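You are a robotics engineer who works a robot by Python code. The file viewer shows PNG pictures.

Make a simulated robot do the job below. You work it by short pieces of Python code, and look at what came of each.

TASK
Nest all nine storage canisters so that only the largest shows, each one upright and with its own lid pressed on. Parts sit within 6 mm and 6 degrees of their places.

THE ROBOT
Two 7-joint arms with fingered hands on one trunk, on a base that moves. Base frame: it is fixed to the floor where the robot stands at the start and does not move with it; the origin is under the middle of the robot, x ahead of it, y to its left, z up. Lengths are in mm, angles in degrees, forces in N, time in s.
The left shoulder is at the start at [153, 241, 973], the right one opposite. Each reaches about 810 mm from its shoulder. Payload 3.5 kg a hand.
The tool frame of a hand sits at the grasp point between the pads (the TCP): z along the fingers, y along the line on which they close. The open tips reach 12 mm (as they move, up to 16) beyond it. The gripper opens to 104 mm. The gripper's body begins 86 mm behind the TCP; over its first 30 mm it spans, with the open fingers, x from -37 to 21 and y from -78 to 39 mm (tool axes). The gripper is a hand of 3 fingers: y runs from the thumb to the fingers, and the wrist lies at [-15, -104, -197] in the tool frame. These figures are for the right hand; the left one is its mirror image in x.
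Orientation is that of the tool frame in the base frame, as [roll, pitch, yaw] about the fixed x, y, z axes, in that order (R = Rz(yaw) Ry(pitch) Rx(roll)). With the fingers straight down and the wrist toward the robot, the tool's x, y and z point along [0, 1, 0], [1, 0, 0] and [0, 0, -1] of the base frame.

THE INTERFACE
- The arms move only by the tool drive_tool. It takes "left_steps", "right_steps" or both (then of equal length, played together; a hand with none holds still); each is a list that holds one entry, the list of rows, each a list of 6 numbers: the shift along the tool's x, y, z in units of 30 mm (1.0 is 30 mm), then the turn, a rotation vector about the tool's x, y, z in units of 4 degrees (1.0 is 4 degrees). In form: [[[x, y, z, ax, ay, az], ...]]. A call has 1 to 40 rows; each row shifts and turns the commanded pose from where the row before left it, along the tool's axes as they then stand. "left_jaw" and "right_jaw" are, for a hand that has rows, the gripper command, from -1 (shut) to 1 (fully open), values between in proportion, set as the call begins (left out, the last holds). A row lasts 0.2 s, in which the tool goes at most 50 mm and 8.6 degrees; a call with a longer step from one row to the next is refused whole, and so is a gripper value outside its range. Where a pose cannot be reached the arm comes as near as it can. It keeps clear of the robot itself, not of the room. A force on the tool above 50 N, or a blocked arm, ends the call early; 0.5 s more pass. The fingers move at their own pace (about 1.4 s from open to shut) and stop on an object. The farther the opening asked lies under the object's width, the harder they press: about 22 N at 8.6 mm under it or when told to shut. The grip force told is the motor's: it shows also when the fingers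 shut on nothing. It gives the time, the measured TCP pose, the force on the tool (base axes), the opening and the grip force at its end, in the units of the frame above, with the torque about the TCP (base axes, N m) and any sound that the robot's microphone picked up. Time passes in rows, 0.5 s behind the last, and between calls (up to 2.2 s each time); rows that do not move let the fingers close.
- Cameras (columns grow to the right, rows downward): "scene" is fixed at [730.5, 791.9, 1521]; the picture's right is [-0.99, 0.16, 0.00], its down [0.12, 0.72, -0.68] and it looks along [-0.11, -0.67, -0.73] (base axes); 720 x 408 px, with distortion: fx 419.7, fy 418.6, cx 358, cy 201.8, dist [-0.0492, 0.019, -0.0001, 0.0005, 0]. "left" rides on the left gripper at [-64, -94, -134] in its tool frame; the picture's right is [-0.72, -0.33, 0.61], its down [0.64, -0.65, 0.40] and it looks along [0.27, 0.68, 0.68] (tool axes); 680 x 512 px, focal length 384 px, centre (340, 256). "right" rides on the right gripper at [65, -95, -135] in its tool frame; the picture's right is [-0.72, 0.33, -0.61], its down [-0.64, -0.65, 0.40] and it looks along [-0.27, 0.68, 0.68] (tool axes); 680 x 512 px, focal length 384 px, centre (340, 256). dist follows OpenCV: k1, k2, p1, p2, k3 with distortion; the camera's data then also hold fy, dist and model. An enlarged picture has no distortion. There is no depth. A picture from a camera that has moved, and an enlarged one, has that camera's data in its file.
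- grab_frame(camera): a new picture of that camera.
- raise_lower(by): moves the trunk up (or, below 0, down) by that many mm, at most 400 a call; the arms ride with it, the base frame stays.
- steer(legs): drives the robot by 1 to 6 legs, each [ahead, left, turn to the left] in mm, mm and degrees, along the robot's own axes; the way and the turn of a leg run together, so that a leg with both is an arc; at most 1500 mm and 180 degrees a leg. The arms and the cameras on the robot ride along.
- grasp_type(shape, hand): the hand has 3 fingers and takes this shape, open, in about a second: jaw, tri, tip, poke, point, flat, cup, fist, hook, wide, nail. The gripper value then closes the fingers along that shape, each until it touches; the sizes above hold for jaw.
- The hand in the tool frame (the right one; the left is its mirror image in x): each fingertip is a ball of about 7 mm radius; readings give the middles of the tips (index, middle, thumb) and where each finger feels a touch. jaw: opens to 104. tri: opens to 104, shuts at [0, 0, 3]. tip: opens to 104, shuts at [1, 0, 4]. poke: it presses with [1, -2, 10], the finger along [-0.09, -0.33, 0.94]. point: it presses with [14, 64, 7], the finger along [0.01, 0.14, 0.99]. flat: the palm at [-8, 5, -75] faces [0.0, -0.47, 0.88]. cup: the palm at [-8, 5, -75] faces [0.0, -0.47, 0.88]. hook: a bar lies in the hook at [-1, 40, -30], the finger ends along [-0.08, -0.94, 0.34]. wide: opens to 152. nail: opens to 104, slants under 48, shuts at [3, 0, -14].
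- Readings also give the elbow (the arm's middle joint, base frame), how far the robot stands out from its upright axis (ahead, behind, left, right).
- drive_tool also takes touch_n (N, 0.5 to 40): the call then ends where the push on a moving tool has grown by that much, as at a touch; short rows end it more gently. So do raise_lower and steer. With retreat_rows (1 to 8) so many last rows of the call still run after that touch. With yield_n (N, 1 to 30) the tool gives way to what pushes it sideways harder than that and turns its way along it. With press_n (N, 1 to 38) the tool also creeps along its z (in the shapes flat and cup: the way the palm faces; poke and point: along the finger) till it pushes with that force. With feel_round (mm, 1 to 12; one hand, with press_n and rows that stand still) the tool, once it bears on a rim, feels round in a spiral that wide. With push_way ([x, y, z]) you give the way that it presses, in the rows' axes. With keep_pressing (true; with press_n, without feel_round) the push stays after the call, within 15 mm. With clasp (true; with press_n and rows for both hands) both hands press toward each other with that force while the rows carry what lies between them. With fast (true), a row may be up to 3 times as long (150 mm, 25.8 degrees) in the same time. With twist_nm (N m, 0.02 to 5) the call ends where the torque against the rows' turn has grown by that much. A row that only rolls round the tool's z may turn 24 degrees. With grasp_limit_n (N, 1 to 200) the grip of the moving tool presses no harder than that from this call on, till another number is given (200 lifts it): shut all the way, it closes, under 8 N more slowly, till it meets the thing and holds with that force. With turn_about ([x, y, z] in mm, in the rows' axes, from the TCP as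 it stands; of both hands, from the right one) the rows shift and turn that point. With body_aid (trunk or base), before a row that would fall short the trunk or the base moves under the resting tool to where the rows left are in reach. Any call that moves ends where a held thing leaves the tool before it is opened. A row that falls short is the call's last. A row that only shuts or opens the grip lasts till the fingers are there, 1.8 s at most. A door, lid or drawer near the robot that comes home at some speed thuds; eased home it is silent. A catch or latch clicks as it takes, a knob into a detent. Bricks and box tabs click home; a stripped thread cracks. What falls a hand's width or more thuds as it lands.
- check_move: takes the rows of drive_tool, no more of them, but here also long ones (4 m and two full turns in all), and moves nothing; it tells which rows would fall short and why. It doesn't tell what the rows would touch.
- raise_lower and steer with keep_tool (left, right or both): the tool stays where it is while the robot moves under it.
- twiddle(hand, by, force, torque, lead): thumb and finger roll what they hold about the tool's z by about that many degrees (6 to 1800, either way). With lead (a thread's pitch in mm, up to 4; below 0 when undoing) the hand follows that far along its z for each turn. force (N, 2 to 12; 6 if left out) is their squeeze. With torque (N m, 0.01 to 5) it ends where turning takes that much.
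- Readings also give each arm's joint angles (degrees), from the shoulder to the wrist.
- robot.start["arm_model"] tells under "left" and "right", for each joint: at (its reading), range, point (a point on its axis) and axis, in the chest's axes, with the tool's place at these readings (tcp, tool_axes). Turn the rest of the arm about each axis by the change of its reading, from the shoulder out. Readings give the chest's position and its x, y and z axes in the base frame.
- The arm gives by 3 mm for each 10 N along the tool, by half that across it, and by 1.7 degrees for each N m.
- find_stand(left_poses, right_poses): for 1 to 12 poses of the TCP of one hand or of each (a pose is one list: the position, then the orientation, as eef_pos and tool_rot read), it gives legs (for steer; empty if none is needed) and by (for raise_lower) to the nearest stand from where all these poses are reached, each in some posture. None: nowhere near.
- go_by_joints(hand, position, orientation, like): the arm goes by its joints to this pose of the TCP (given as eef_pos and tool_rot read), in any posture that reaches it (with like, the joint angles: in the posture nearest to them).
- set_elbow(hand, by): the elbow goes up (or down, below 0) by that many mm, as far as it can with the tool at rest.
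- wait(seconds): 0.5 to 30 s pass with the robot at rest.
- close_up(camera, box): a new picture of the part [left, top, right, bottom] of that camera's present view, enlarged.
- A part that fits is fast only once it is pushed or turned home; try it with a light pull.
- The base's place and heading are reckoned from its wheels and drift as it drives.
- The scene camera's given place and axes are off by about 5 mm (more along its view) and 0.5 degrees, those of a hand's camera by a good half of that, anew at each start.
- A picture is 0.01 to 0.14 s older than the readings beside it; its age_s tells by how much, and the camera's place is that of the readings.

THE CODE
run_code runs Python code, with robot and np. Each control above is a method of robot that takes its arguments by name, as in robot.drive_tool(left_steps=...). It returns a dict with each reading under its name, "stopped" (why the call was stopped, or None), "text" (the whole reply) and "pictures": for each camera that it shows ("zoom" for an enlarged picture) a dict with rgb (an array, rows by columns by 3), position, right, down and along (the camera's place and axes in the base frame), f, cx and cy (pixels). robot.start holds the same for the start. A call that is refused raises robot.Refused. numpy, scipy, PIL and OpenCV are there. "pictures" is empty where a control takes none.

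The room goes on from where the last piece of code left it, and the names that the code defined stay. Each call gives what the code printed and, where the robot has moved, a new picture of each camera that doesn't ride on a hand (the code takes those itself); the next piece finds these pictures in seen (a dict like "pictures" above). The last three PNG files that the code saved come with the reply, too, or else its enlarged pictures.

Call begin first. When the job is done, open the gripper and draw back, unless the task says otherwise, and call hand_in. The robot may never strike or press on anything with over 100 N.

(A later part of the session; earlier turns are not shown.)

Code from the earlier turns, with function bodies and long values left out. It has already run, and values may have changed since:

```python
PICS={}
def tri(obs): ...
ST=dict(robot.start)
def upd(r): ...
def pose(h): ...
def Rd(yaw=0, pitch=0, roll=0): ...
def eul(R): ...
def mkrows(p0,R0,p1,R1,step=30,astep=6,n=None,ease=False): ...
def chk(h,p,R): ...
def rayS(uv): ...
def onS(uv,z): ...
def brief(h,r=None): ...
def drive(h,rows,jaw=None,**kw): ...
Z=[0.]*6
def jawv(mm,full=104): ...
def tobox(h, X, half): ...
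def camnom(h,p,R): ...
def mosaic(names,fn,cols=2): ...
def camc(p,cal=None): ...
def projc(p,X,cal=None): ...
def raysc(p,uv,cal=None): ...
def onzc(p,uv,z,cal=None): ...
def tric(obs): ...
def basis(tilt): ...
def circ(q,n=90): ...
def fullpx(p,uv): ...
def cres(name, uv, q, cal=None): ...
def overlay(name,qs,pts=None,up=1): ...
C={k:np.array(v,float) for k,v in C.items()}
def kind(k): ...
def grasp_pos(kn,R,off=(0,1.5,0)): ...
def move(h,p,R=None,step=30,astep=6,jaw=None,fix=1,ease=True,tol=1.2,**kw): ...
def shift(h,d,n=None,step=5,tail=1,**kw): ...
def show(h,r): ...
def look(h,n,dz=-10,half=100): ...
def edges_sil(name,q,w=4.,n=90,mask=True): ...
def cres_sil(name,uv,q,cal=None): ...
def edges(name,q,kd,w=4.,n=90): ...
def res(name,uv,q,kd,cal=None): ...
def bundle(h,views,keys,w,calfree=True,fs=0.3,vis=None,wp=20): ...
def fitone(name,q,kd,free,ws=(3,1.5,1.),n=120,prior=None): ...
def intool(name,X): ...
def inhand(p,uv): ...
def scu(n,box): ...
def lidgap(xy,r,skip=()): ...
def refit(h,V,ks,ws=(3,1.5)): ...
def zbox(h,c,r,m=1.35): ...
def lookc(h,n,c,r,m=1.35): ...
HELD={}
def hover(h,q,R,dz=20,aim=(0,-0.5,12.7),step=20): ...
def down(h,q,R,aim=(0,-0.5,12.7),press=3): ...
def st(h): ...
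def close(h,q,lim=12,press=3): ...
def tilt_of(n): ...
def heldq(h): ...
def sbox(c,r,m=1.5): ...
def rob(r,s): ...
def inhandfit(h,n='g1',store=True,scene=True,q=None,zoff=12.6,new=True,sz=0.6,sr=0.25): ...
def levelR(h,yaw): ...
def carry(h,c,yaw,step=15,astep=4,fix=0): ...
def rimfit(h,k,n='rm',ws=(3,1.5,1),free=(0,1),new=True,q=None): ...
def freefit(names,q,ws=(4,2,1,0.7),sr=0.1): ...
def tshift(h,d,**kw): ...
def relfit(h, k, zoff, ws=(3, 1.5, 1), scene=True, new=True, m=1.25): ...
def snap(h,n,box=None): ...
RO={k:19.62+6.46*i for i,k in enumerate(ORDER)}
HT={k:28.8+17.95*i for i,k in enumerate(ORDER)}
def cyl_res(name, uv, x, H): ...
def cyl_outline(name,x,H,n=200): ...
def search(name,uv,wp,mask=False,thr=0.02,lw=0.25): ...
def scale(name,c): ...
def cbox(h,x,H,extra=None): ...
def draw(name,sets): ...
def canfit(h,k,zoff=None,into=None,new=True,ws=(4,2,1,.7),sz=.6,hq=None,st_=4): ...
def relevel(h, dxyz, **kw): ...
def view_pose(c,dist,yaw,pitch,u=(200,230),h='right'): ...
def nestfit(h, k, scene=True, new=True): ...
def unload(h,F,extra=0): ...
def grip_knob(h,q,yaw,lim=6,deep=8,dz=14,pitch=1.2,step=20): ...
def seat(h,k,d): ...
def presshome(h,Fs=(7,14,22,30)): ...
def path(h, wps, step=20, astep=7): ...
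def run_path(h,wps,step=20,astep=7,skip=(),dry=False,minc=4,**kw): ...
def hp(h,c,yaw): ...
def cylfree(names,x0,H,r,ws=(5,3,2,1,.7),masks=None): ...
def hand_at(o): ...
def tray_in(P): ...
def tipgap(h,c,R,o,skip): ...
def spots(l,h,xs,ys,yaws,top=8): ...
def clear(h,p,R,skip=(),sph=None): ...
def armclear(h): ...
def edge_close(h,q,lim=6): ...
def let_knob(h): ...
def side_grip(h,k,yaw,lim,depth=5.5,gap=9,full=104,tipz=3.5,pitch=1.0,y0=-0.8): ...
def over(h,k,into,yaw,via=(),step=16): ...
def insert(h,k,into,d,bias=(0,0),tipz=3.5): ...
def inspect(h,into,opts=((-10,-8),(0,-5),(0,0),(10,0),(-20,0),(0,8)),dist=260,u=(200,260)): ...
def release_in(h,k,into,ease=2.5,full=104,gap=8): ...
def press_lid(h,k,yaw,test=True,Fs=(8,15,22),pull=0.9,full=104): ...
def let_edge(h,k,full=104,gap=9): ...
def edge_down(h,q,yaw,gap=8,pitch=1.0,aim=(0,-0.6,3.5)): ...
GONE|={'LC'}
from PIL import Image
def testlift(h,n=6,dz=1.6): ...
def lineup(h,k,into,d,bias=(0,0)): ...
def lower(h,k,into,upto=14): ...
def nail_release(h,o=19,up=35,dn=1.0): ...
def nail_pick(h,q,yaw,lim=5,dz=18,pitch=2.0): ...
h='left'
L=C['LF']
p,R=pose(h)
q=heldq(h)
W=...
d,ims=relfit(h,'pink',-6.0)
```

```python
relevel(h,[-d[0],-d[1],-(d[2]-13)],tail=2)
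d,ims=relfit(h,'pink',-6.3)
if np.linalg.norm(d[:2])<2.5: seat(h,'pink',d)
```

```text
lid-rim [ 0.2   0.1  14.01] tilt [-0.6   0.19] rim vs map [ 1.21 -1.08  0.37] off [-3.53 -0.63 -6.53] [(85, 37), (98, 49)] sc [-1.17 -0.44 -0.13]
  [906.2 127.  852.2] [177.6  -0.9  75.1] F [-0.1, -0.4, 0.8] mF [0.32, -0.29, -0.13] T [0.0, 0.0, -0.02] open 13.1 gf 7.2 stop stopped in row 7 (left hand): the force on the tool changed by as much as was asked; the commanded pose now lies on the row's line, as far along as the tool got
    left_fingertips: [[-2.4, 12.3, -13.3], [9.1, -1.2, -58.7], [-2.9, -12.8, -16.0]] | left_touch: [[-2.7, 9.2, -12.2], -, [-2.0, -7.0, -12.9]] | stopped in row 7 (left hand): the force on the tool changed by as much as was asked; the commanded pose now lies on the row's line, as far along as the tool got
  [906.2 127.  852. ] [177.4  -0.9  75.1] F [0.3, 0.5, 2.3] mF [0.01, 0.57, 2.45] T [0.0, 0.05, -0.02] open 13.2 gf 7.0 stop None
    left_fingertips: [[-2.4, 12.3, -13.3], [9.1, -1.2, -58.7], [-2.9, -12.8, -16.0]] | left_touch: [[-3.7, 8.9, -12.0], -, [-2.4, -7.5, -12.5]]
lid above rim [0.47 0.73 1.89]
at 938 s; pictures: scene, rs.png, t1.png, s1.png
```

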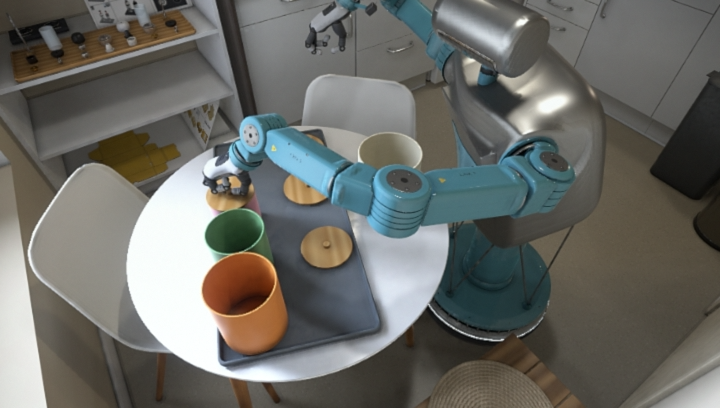

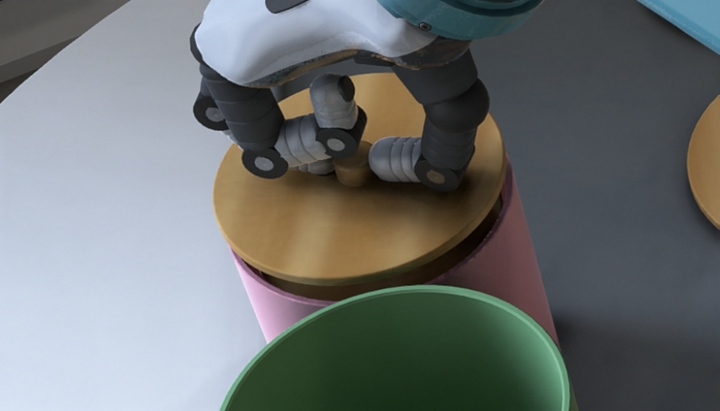

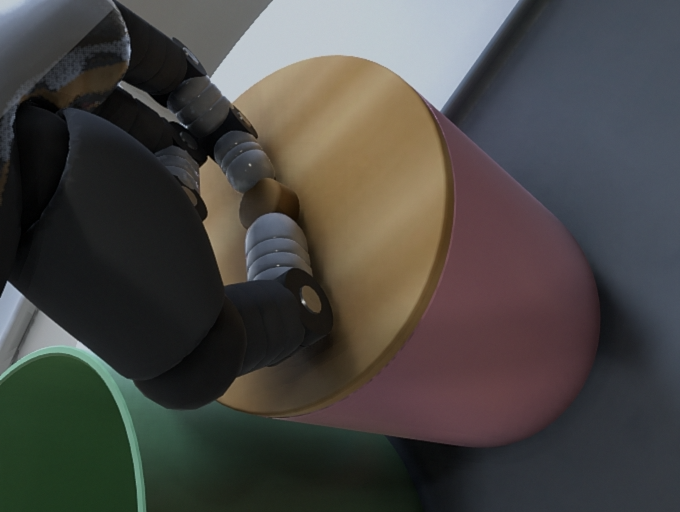

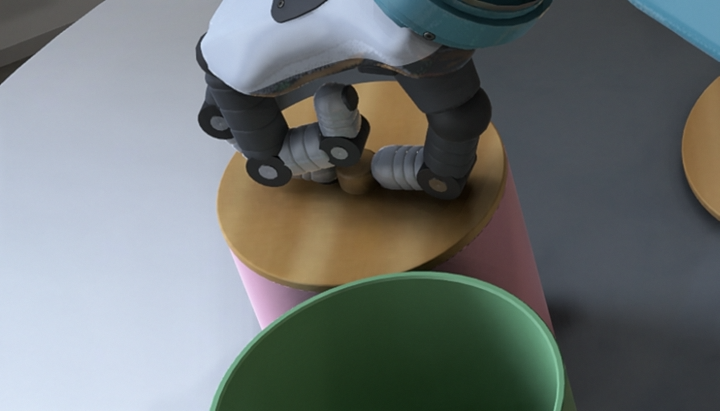

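```python
F,ok=presshome(h,(8,13,18));print(F,ok)
look(h,'t2',dz=5,half=70)
unload(h,F*0.8);drive(h,[Z]*3);st(h)
```

```text
[906.2 127.  851.8] [177.4  -0.8  75.3] F [1.3, 0.9, 7.4] mF [0.18, 0.44, 6.94] T [0.0, 0.04, 0.01] open 13.3 gf 6.9 stop None
    left_fingertips: [[-3.8, 12.8, -14.5], [9.1, -1.2, -58.7], [-2.9, -12.8, -16.0]] | left_touch: [[-3.5, 9.8, -10.6], -, [-2.4, -9.4, -11.2]]
  [904.7 124.9 851.1] [177.2  -0.7  75.3] F [-0.2, 0.5, 12.2] mF [0.33, 0.68, 11.52] T [-0.05, 0.08, 0.04] open 13.8 gf 7.2 stop None
    left_fingertips: [[-3.8, 14.4, -14.8], [9.1, -1.2, -58.7], [-2.9, -12.8, -16.0]] | left_touch: [[-4.1, 8.5, -10.2], -, [-1.6, -10.0, -9.3]]
  [904.7 124.9 850.8] [177.   -0.5  75.1] F [0.5, -0.3, 18.0] mF [0.25, 0.36, 16.75] T [-0.01, 0.1, 0.07] open 14.0 gf 7.1 stop None
    left_fingertips: [[-3.8, 14.4, -14.8], [9.1, -1.2, -58.7], [-2.5, -12.6, -17.2]] | left_touch: [[-4.4, 9.7, -9.8], -, [-1.4, -10.5, -10.2]] | heard: snap
18 True
  [905.8 125.8 853.2] [177.5  -0.9  75.2] F [-1.9, 1.9, 4.9] mF [-2.14, 0.74, 4.85] T [-0.01, 0.06, 0.03] open 12.7 gf 7.1 stop None
    left_fingertips: [[-3.9, 12.3, -14.3], [9.1, -1.2, -58.7], [-2.5, -13.3, -17.0]] | left_touch: [[-3.2, 8.2, -12.4], -, [-1.8, -9.8, -11.3]]
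at 946 s; pictures: scene, t2.png
```

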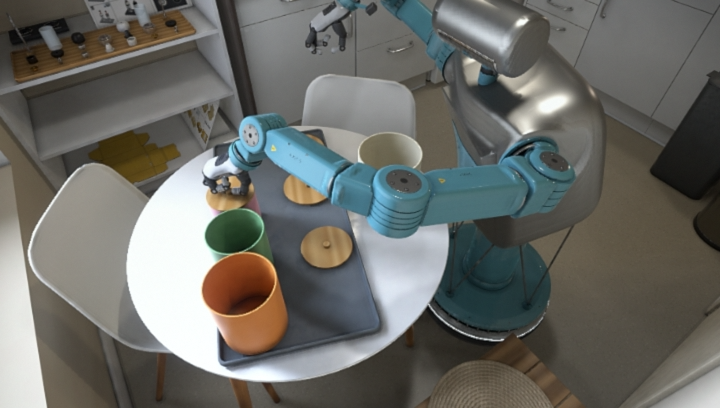

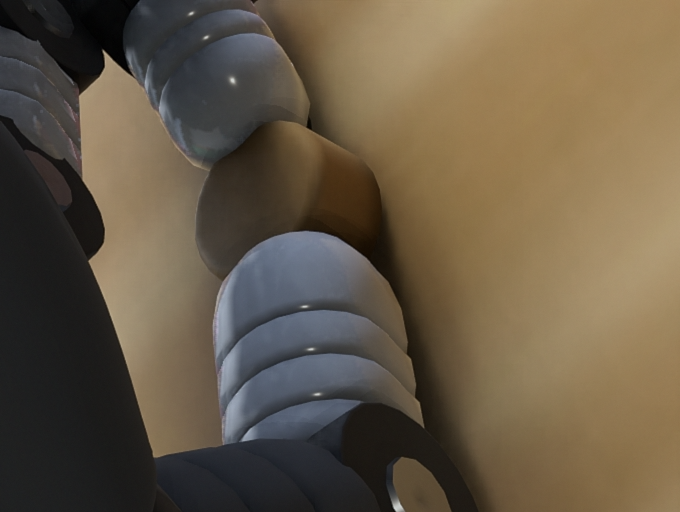

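```python
shift(h,[0.5,0,2],n=1,tail=0)
nail_release(h,o=27,up=20,dn=0)
q=np.array([*C['pink'][:2],C['pink'][2]+2.1,RO['pink']])
q=nail_pick(h,q,-15,lim=17,pitch=1.2)
testlift(h,7);look(h,'c0',dz=5,half=70)
```

```text
[906.4 126.8 852.3] [177.6  -0.8  75.1] F [1.3, 0.2, 4.9] mF [0.19, -0.41, 3.48] T [0.04, 0.15, -0.01] open 27.1 gf 0.1 stop None
    left_fingertips: [[-2.2, 21.4, -13.9], [8.2, -2.9, -46.5], [-2.2, -21.0, -14.5]] | left_touch: [-, -, [-0.2, -22.4, -7.9]]
seen [904.95 121.65 858.65  51.92] 65 0.132 shift [ 1.05 -1.35]
  second look [-0.5  -0.98 -5.64] 0.121
  [905.8 125.6 853.5] [178.7   0.1  75.2] F [-1.0, -0.2, 2.1] mF [0.04, 0.17, 2.52] T [0.02, 0.05, 0.02] open 27.0 gf 0.0 stop None
    left_fingertips: [[-2.2, 19.7, -14.0], [8.2, -2.9, -46.5], [-1.6, -21.2, -15.4]] | left_touch: [-, -, [-0.1, -21.6, -7.3]]
  [906.3 125.4 853.6] [178.7   0.1  75.2] F [0.6, -0.3, 2.7] mF [0.82, 0.19, 2.33] T [0.0, -0.04, -0.02] open 10.3 gf 17.6 stop None
    left_fingertips: [[-3.3, 12.0, -13.0], [7.6, -2.0, -58.3], [-2.7, -13.3, -15.1]] | left_touch: [[-1.9, 7.1, -8.6], -, [-2.3, -8.7, -11.2]]
854.8 [0.6, -0.36, -1.05] 9.8 17.1 [[-2.1, 7.2, -9.4], None, [-1.9, -9.7, -10.3]] None False
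855.1 [-0.38, -0.25, -4.01] 9.1 17.0 [[-1.8, 6.2, -8.7], None, [-1.9, -10.2, -11.3]] None False
854.7 [-0.13, 0.06, -4.65] 9.0 17.1 [[-2.5, 7.5, -8.8], None, [-2.1, -9.2, -10.8]] None False
857.5 [-0.04, 0.0, -4.95] 9.0 17.2 [[-3.1, 5.5, -8.7], None, [-2.7, -8.3, -10.3]] None False
859.6 [-0.12, 0.19, -5.01] 8.3 17.1 [[-6.1, 6.5, -9.2], None, [-4.4, -9.3, -10.9]] None False
860.1 [-0.2, 0.15, -4.28] 8.2 17.2 [[-5.4, 6.3, -8.8], None, [-5.5, -8.9, -11.6]] None False
864.7 [-0.07, -0.04, -4.71] 8.2 17.2 [[-5.6, 5.5, -9.3], None, [-5.8, -8.7, -11.9]] None False
at 965 s; pictures: scene, t1.png, t2.png, c0.png
```

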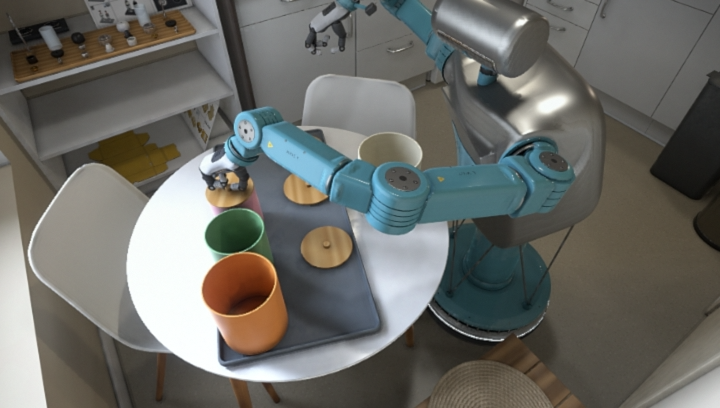

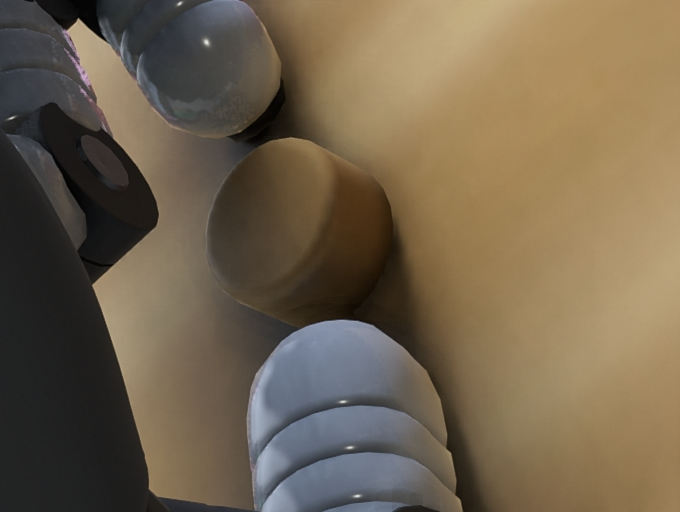

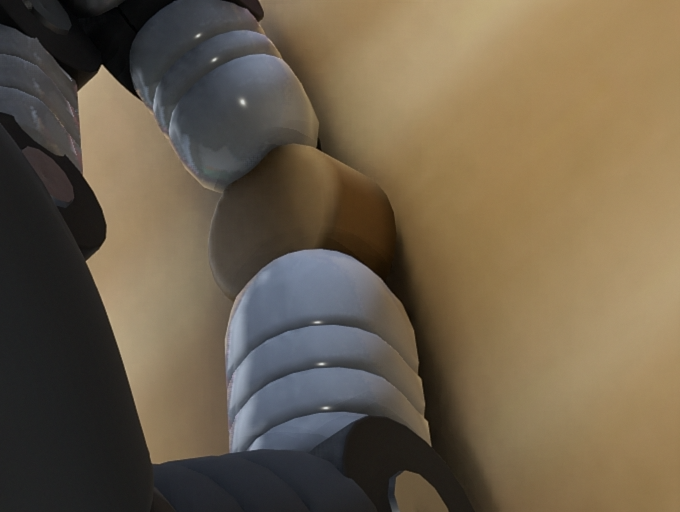

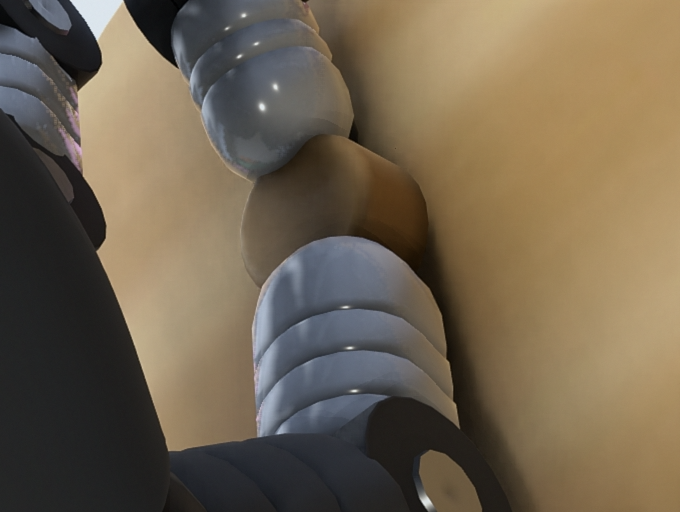

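```python
def watch(h,n=6,dt=2.5):
    A=[]
    for i in range(n):
        r=upd(robot.wait(seconds=dt))
        print(ST['t'],ST[h+'_eef_pos'],ST.get(h+'_mean force'),ST[h+'_opening'],ST[h+'_gripper_force'],ST[h+'_touch'],'heard' in r['text'],r['stopped'])
        look(h,'c1',dz=5,half=70);A.append(Image.fromarray(PICS['c1']['rgb']).resize((454,342)))
    W_=Image.new('RGB',(454*3,342*((n+2)//3)))
    for i,a in enumerate(A):W_.paste(a,(454*(i%3),342*(i//3)))
    W_.save('w.png')
watch(h)
```

```text
967.3 [907.2, 126.0, 864.4] [0.03, -0.02, -4.63] 8.2 17.2 [[-6.1, 6.1, -8.7], None, [-6.0, -9.1, -12.3]] False None
969.8 [907.2, 126.0, 864.4] [0.1, 0.0, -4.76] 7.4 17.2 [[-4.7, 6.1, -10.1], None, [-4.7, -10.6, -10.9]] False None
972.4 [907.2, 126.0, 864.4] [0.02, 0.05, -4.84] 7.5 16.9 [[-2.9, 6.0, -9.7], None, [-3.7, -10.6, -11.2]] False None
974.9 [907.3, 126.2, 864.4] [0.01, -0.04, -4.7] 7.4 17.2 [[-4.1, 6.3, -8.9], None, [-4.2, -10.2, -9.8]] False None
977.9 [907.2, 126.0, 864.5] [-0.13, 0.03, -4.78] 7.4 17.5 [[-2.9, 5.6, -8.9], None, [-4.2, -9.2, -8.9]] False None
980.5 [907.2, 126.1, 864.5] [0.03, 0.01, -4.58] 7.4 17.1 [[-2.6, 5.6, -7.8], None, [-3.3, -8.4, -8.0]] False None
at 980 s; pictures: scene, c1.png, w.png
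```

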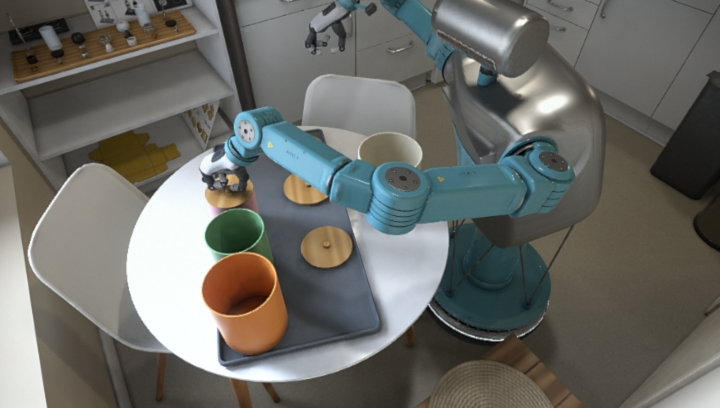

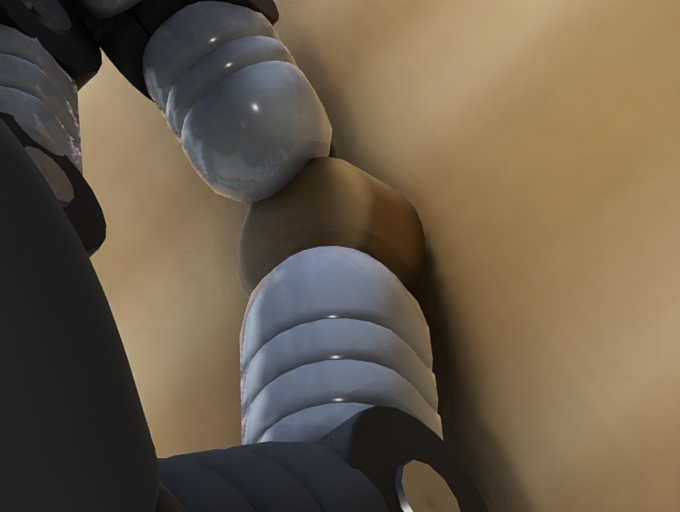

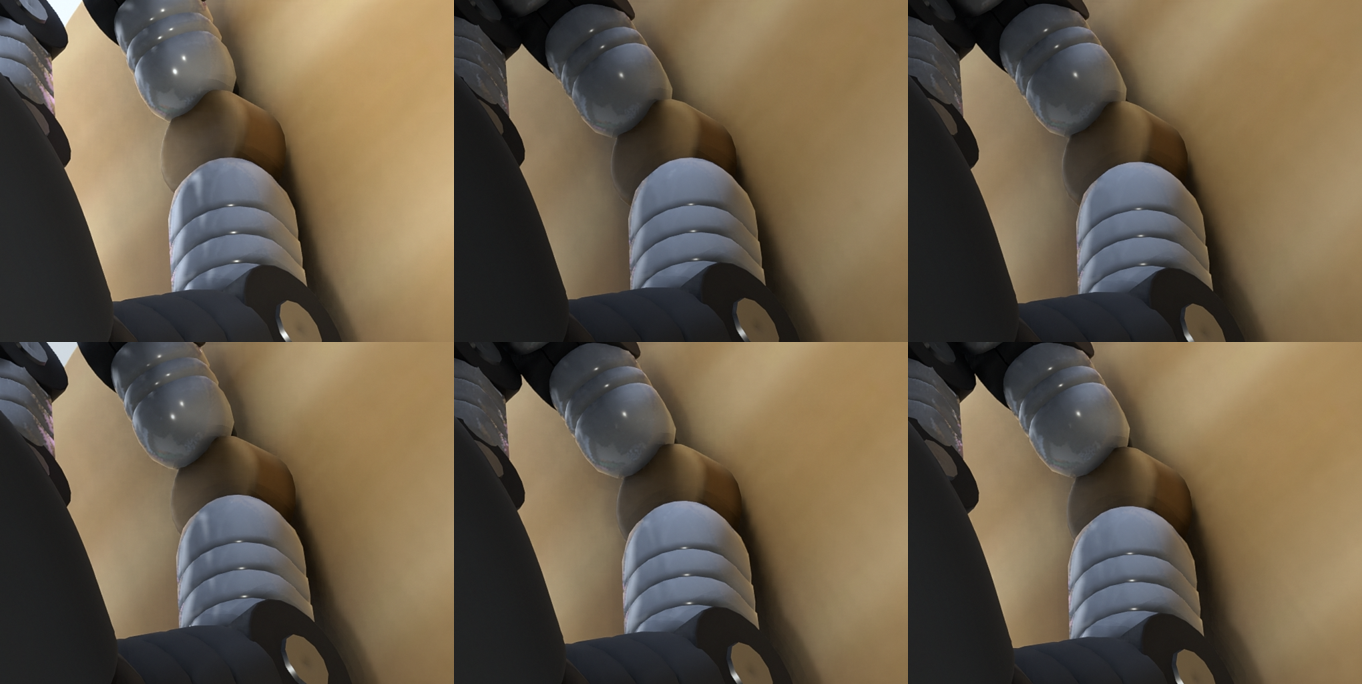

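```python
HELD[h]['off']=np.array([-3.,-1.5,-2.5])
d,ims=canfit(h,'pink',sz=2.)
q=heldq(h);print(q[2]-858.65)
shift(h,[0,0,-(q[2]-858.65-3.5)],step=2,tail=1)
for i in range(5):
    r=upd(robot.wait(seconds=4))
    print(ST['t'],ST[h+'_eef_pos'],ST.get(h+'_mean force'),ST[h+'_opening'],ST[h+'_gripper_force'],ST[h+'_touch'],ST[h+'_fingertips'],'heard' in r['text'],r['stopped'])
    d,ims=canfit(h,'pink',sz=2.)
    if ST[h+'_mean force'][2]>-2:break
look(h,'c1',dz=5,half=70)
```

```text
can [903.73 122.98 867.24  51.92   1.69  -2.77] H -1.4 off [-3.68 -2.82 -2.89] bot [909.56 126.53 746.88] [(139, 0, 0.06), (92, 0, 0.12)] sc [-0.09 -0.46  0.62]
8.669333531849475
985.4 [907.0, 125.9, 861.5] [0.37, 0.19, 2.09] 7.6 17.0 [[-3.3, 6.4, -7.8], None, [-2.6, -9.8, -9.1]] [[-3.3, 11.0, -13.5], [7.6, -2.0, -58.3], [-4.3, -13.7, -14.6]] False None
can [903.66 122.78 865.17  51.92   0.43  -5.92] H -1.6 off [-3.78 -2.66 -2.89] bot [916.09 123.69 745.27] [(135, 0, 0.05), (95, 0, 0.11)] sc [-1.1  -0.37  0.17]
at 985 s; pictures: scene, ca.png, cs.png, c1.png
```

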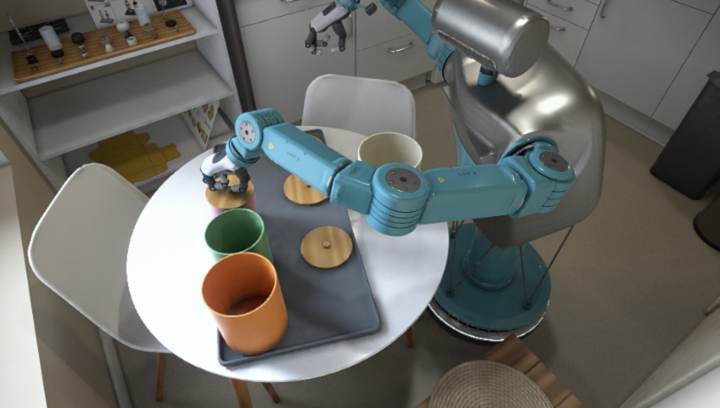

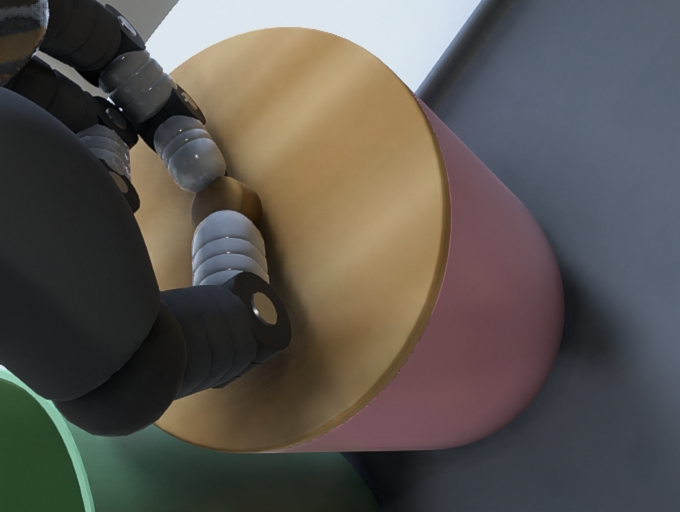

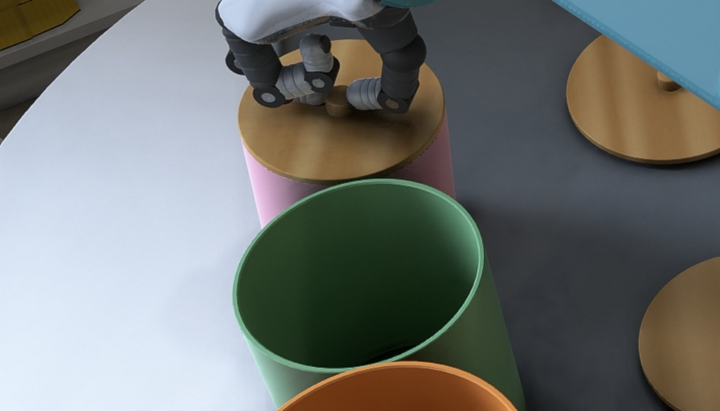

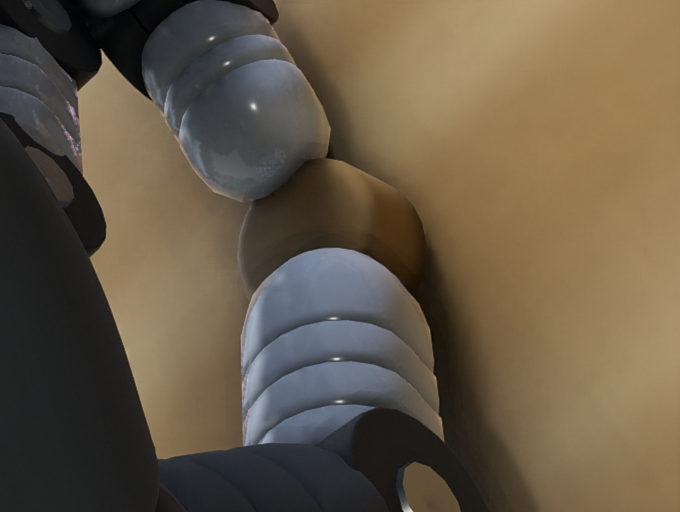

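```python
q=heldq(h);a=basis(q[4:6])[:,2];bot=q[:3]-a*(HT['pink']+2);print(q,bot)
dz=-(52*np.sin(np.radians(np.linalg.norm(q[4:6])))-0.6)+2.0
relevel(h,[bot[0]-q[0]-0.5,bot[1]-q[1],dz],step=2,tail=3);st(h)
d,ims=canfit(h,'pink',sz=2.)
```

```text
[903.4  122.95 864.34  51.92   0.42  -5.95] [915.89 123.82 744.44]
  [916.9 125.4 862.1] [-175.8    2.1   75.2] F [-4.5, 0.8, 7.5] mF [-4.28, 1.68, 8.28] T [0.0, -0.14, 0.0] open 8.5 gf 16.8 stop None
    left_fingertips: [[-6.2, 9.4, -14.1], [7.6, -2.0, -58.3], [-4.4, -13.9, -14.2]] | left_touch: [[-4.3, 5.7, -8.0], -, [-4.4, -9.9, -8.8]]
can [914.85 121.62 865.07  51.92   0.57  -6.27] H -1.8 off [-4.64 -2.45 -2.92] bot [928.02 122.81 745.25] [(130, 0, 0.05), (96, 0, 0.12)] sc [-1.51 -0.75  0.44]
at 988 s; pictures: scene, ca.png, cs.png
```

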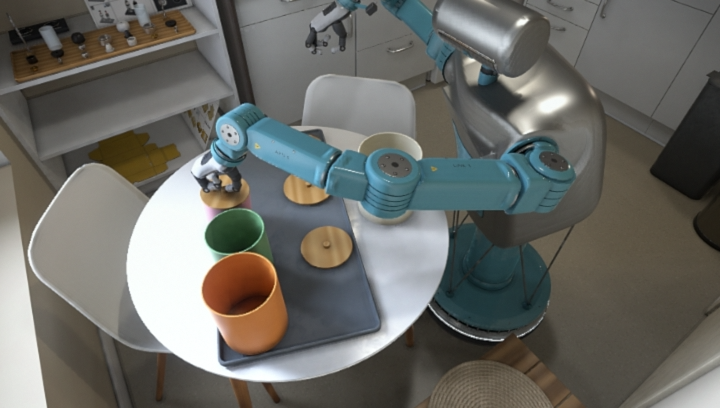

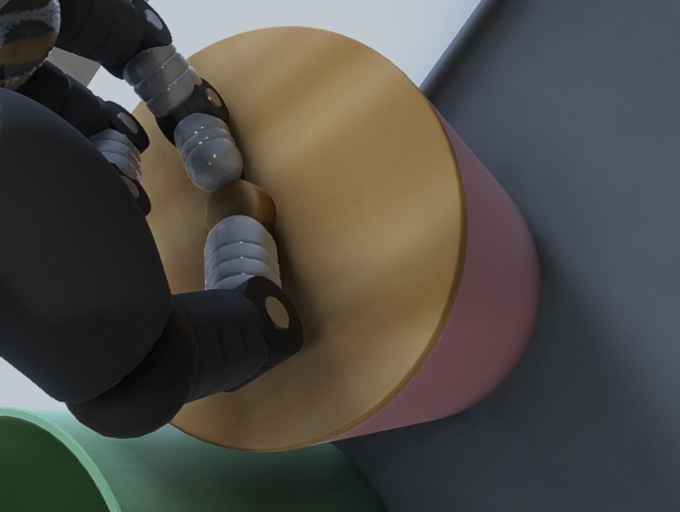

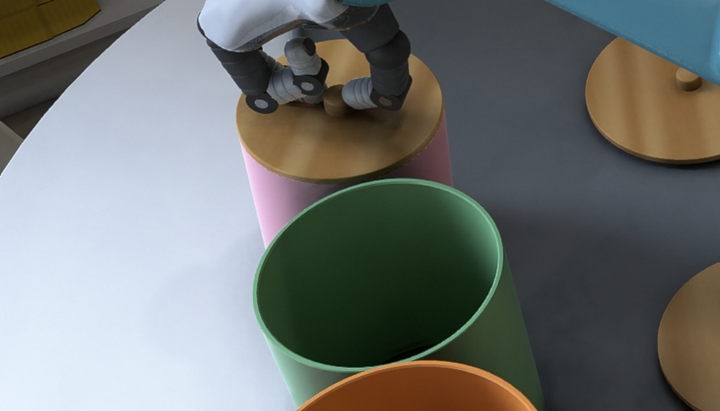

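```python
shift(h,[-3,0,3.5],step=1.5,tail=3);st(h)
r=drive(h,[Z]*7,jawv(27));st(h);HELD.pop(h,None)
r=shift(h,[0,0,25],step=5,tail=2)
if r['stopped']:r=shift(h,[0,0,25],step=5,tail=2)
st(h)
q=np.array([913,122,864,RO['pink'],0.5,-6.])
lookc(h,'fa',q,q[3],1.8);scu('fs',sbox(q-[0,0,40,0,0,0],90))
qq,ims=freefit(['fa','fs'],q);mosaic(ims,'m.png')
```

```text
[914.9 125.1 862.5] [-175.7    2.    75.2] F [1.7, -1.5, 3.0] mF [0.87, -1.23, 2.52] T [-0.04, -0.09, 0.0] open 8.3 gf 16.9 stop None
    left_fingertips: [[-6.2, 10.0, -13.3], [7.6, -2.0, -58.3], [-4.4, -13.9, -14.2]] | left_touch: [[-4.6, 6.2, -7.5], -, [-4.4, -9.4, -8.2]]
  [914.8 125.4 863. ] [-175.7    2.    75.2] F [0.1, -0.9, 0.9] mF [-0.42, -0.42, 0.42] T [0.01, -0.03, 0.01] open 27.5 gf 0.0 stop None
    left_fingertips: [[-2.4, 22.0, -14.3], [8.5, -4.2, -46.7], [-1.3, -22.6, -14.8]] | left_touch: [[-4.7, 26.3, -6.7], -, -]
  [914.2 125.  884.7] [-175.6    2.    75.1] F [-0.2, -0.2, 0.0] mF [-0.3, -0.14, 0.21] T [0.02, 0.0, 0.03] open 27.5 gf 0.0 stop None
    left_fingertips: [[-2.9, 20.8, -13.1], [8.5, -4.2, -46.7], [-1.3, -22.6, -14.8]]
fit [912.18 120.98 865.33  51.89   0.8   -6.36] [105, 110] [np.float64(0.045), np.float64(0.129)] [ 0.22  0.14 -0.03 -0.22 -0.14  0.02]
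at 994 s; pictures: scene, fa.png, fs.png, m.png
```

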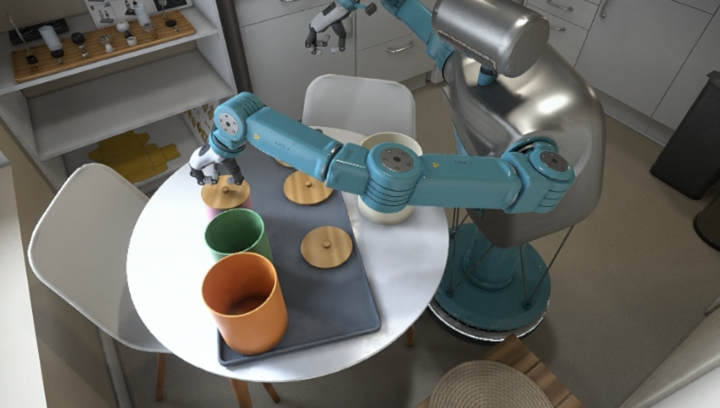

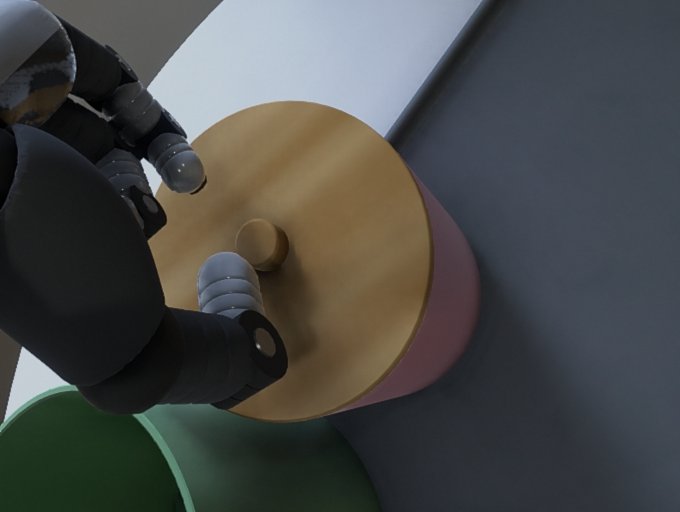

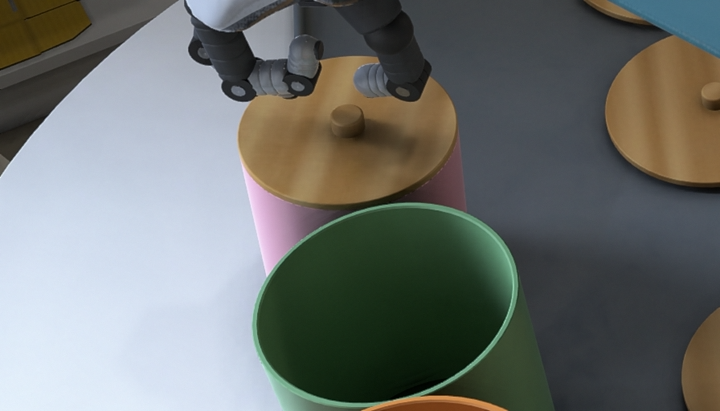

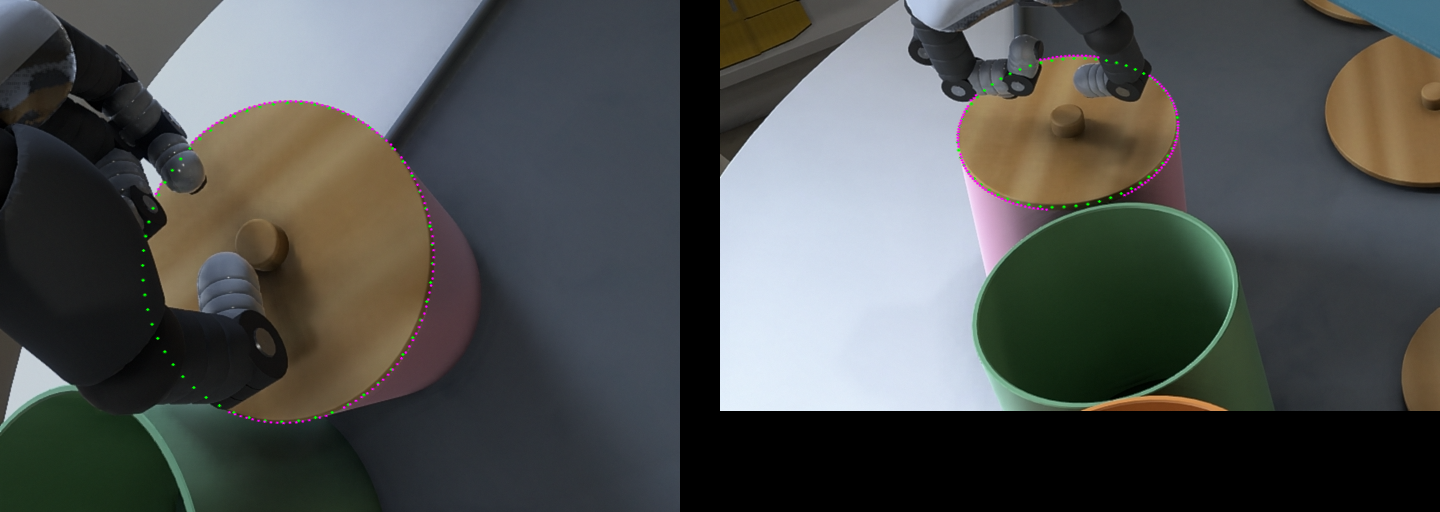

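```python
def nail_pick_t(h,q,yaw,lim,pitch=1.5,pn=3.5):
    sx=-1 if h=='left' else 1;aim=np.array([2.3*sx,-0.8,-5.0]);B=basis(q[4:6]);n=B[:,2];R=B@Rd(yaw,pitch)
    move(h,q[:3]-R@aim+n*14,R,step=8,astep=3,fix=0);drive(h,[Z]*2)
    for gap in (6,None):
        lookc(h,'fa',q,q[3],1.3);scu('fs',sbox(q,q[3]))
        q1,ims=freefit(['fa','fs'],q,ws=(2.5,1,.7));p0,R0=PICS['fa']['tool'];d=q1[:3]-R0@aim-p0;a=d@n;lat=d-a*n;print('  lat',lat,'along',a)
        if gap:shift(h,lat+n*(a+gap),step=4,tail=2)
        elif np.linalg.norm(lat)>0.8:shift(h,lat*.8,n=1,tail=0)
    r=shift(h,n*(a+1),step=2,tail=0,touch_n=3)
    r=drive(h,[Z]*7,press_n=pn);st(h)
    look(h,'t1',dz=5,half=70)
    r=drive(h,[Z]*10,-1,grasp_limit_n=lim,press_n=pn);st(h)
    look(h,'t2',dz=5,half=70)
    p,R=pose(h);HELD[h]=dict(off=np.array([2.3*sx,-1.5,-4.8]),n=R.T@basis(q1[4:6])[:,2],r=q[3])
    return q1
q1=nail_pick_t(h,qq,-15,14)
```

```text
fit [911.47 122.08 865.47  51.86   0.63  -6.63] [106, 95] [np.float64(0.028), np.float64(0.175)] [-0.1   0.4  -0.37  0.1  -0.4   0.37]
  lat [-1.21 -0.29 -0.14] along -14.039865551416963
fit [912.29 121.08 865.14  51.85   0.61  -6.65] [98, 99] [np.float64(0.052), np.float64(0.1)] [ 0.33  0.27 -0.12 -0.33 -0.27  0.12]
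  lat [-0.92 -0.91 -0.12] along -6.486836378341939
  [914.3 122.8 858.4] [172.6  -2.5  75.2] F [0.6, 0.4, 3.7] mF [0.18, 0.11, 2.41] T [-0.02, -0.04, 0.0] open 27.5 gf 0.2 stop None
    left_fingertips: [[-1.9, 20.8, -14.3], [8.5, -4.2, -46.7], [-2.4, -20.3, -15.2]] | left_touch: [[-6.9, 16.9, -6.7], -, [-2.0, -21.9, -6.6]]
  [914.8 122.4 858.4] [172.6  -2.5  75.2] F [0.2, -1.2, 3.1] mF [0.6, 0.16, 3.56] T [-0.01, -0.02, 0.0] open 11.5 gf 13.7 stop None
    left_fingertips: [[-2.6, 13.4, -13.5], [9.4, -4.0, -56.7], [-3.7, -13.6, -15.1]] | left_touch: [[-0.5, 7.7, -8.9], -, [-0.3, -8.9, -11.4]]
at 1003 s; pictures: scene, fs.png, t1.png, t2.png
```

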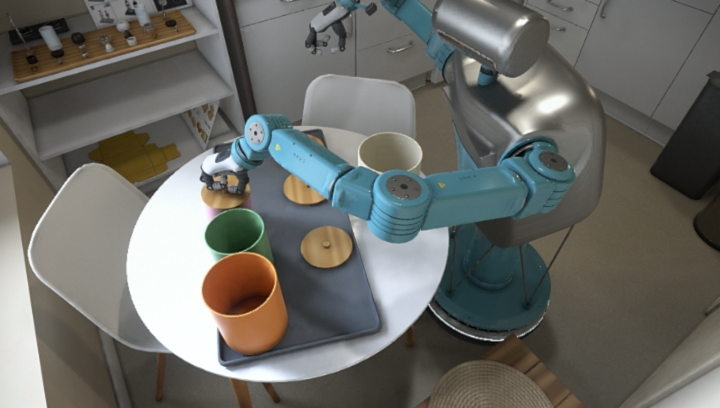

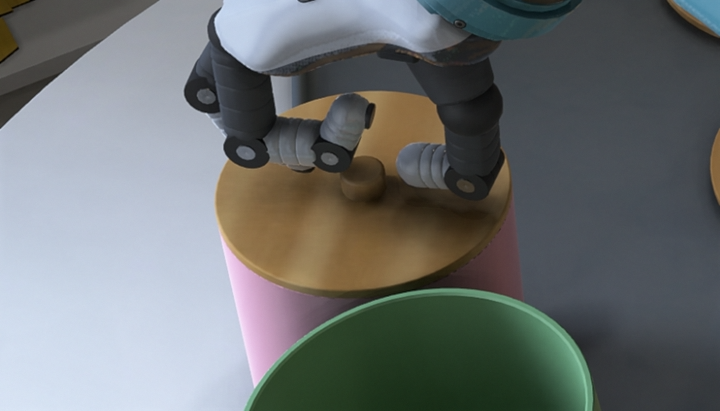

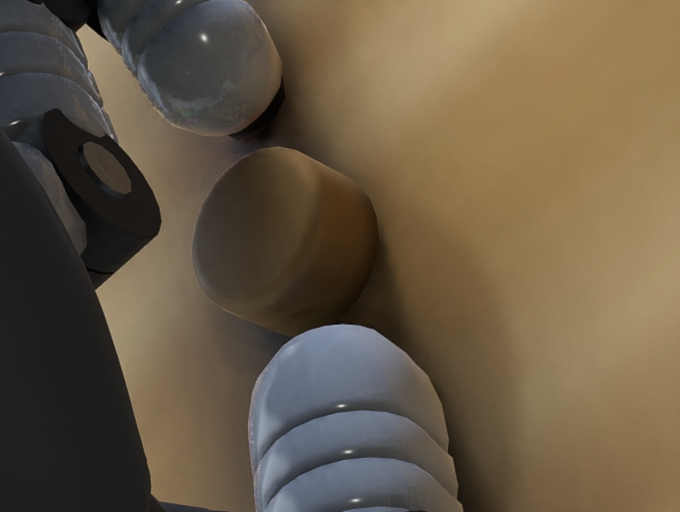

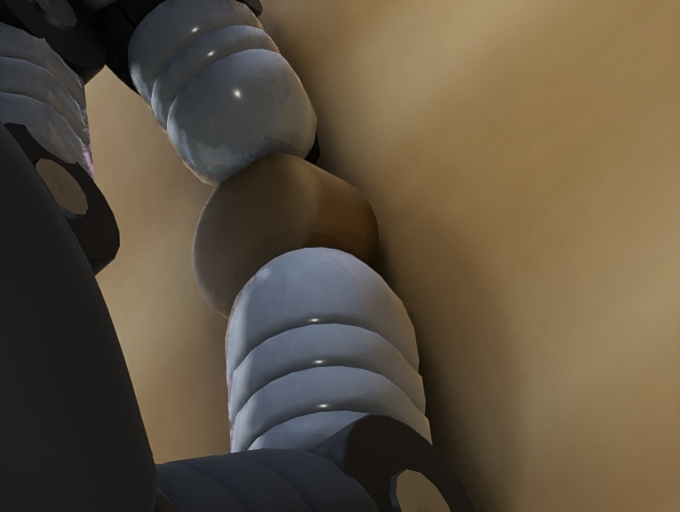

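```python
relevel(h,[0,0,11],step=2,tail=2);st(h)
if ST[h+'_mean force'][2]<-3.5:
    q=heldq(h);run_path(h,[hp(h,[880,118,q[2]],-15),hp(h,[842,112,864.5],-15)],step=8,skip=['pink']);drive(h,[Z]*3);st(h)
    d,ims=canfit(h,'pink',sz=2.)
    for i in range(5):
        r=upd(robot.wait(seconds=4))
        print(ST['t'],ST[h+'_eef_pos'],ST.get(h+'_mean force'),ST[h+'_opening'],ST[h+'_gripper_force'],ST[h+'_touch'],ST[h+'_fingertips'],'heard' in r['text'],r['stopped'])
        d,ims=canfit(h,'pink',sz=2.)
        if ST[h+'_mean force'][2]>-2:break
look(h,'c1',dz=5,half=70)
```

```text
[914.3 122.2 865.3] [179.1  -0.3  74.9] F [0.2, 0.3, -5.4] mF [0.09, 0.04, -5.11] T [0.0, 0.0, -0.01] open 10.5 gf 14.0 stop None
    left_fingertips: [[-2.6, 11.2, -13.2], [8.8, -1.9, -58.9], [-3.7, -13.6, -15.1]] | left_touch: [[-1.2, 7.7, -8.7], -, [0.0, -7.4, -11.1]]
  [843.3 114.6 860.2] [179.1  -0.3  74.9] F [0.1, 0.0, -4.7] mF [-0.1, -0.12, -4.59] T [0.0, -0.05, 0.03] open 10.1 gf 14.6 stop None
    left_fingertips: [[-2.6, 11.2, -13.2], [8.8, -1.9, -58.9], [-3.7, -13.6, -15.1]] | left_touch: [[-0.9, 7.3, -8.6], -, [-1.8, -7.8, -10.7]]
can [841.07 113.84 866.5   51.92   0.29  -0.08] H -1.0 off [-1.49 -2.04 -5.47] bot [841.25 114.45 745.95] [(137, 0, 0.02), (139, 0, 0.11)] sc [ 0.39 -0.13  0.59]
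1012.4 [843.3, 114.6, 860.2] [0.07, -0.05, -4.7] 10.1 13.9 [[-0.9, 8.0, -8.0], None, [-1.2, -7.0, -10.5]] [[-2.6, 11.2, -13.2], [8.8, -1.9, -58.9], [-3.7, -13.6, -15.1]] False None
can [841.   113.8  866.41  51.92   0.11  -0.04] H -0.9 off [-1.55 -2.1  -5.44] bot [841.08 114.02 745.86] [(138, 0, 0.04), (133, 0, 0.09)] sc [0.49 0.19 0.41]
1016.4 [843.3, 114.6, 860.2] [-0.09, 0.01, -4.61] 10.4 13.5 [[-1.2, 6.6, -8.7], None, [-0.8, -9.6, -10.9]] [[-2.6, 11.2, -13.2], [8.8, -1.9, -58.9], [-1.6, -14.1, -15.6]] False None
can [840.81 113.94 866.6   51.92  -0.16  -0.84] H -0.9 off [-1.46 -2.31 -5.58] bot [842.58 113.6  746.06] [(138, 0, 0.02), (133, 0, 0.1)] sc [0.52 0.26 0.41]
1020.4 [843.3, 114.6, 860.2] [0.06, 0.03, -4.69] 10.2 14.1 [[-0.8, 6.7, -9.6], None, [-0.6, -9.0, -11.5]] [[-2.6, 11.2, -13.2], [8.8, -1.9, -58.9], [-3.2, -14.0, -15.4]] False None
can [840.63 113.4  866.37  51.92  -0.76  -1.22] H -0.7 off [-1.98 -2.36 -5.35] bot [843.19 111.8  745.86] [(138, 0, 0.03), (133, 0, 0.11)] sc [0.5  0.09 0.46]
1024.5 [843.3, 114.6, 860.2] [0.1, 0.1, -4.66] 10.1 13.6 [[-0.5, 7.6, -9.1], None, [-1.8, -8.9, -11.0]] [[-2.6, 11.2, -13.2], [8.8, -1.9, -58.9], [-3.2, -14.0, -15.4]] False None
can [840.65 113.8  866.29  51.92  -0.27  -1.14] H -0.8 off [-1.65 -2.43 -5.27] bot [843.04 113.23 745.77] [(140, 0, 0.04), (133, 0, 0.11)] sc [0.56 0.2  0.48]
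1028.5 [843.3, 114.6, 860.2] [-0.04, -0.1, -4.62] 10.1 13.7 [[-0.5, 6.7, -9.0], None, [-0.9, -8.8, -11.4]] [[-2.6, 11.2, -13.2], [8.8, -1.9, -58.9], [-3.2, -14.0, -15.4]] False None
can [840.6  113.78 866.24  51.92  -0.38  -1.09] H -0.7 off [-1.68 -2.47 -5.22] bot [842.88 112.98 745.71] [(137, 0, 0.03), (136, 0, 0.09)] sc [0.56 0.2  0.47]
at 1029 s; pictures: scene, ca.png, cs.png, c1.png
```

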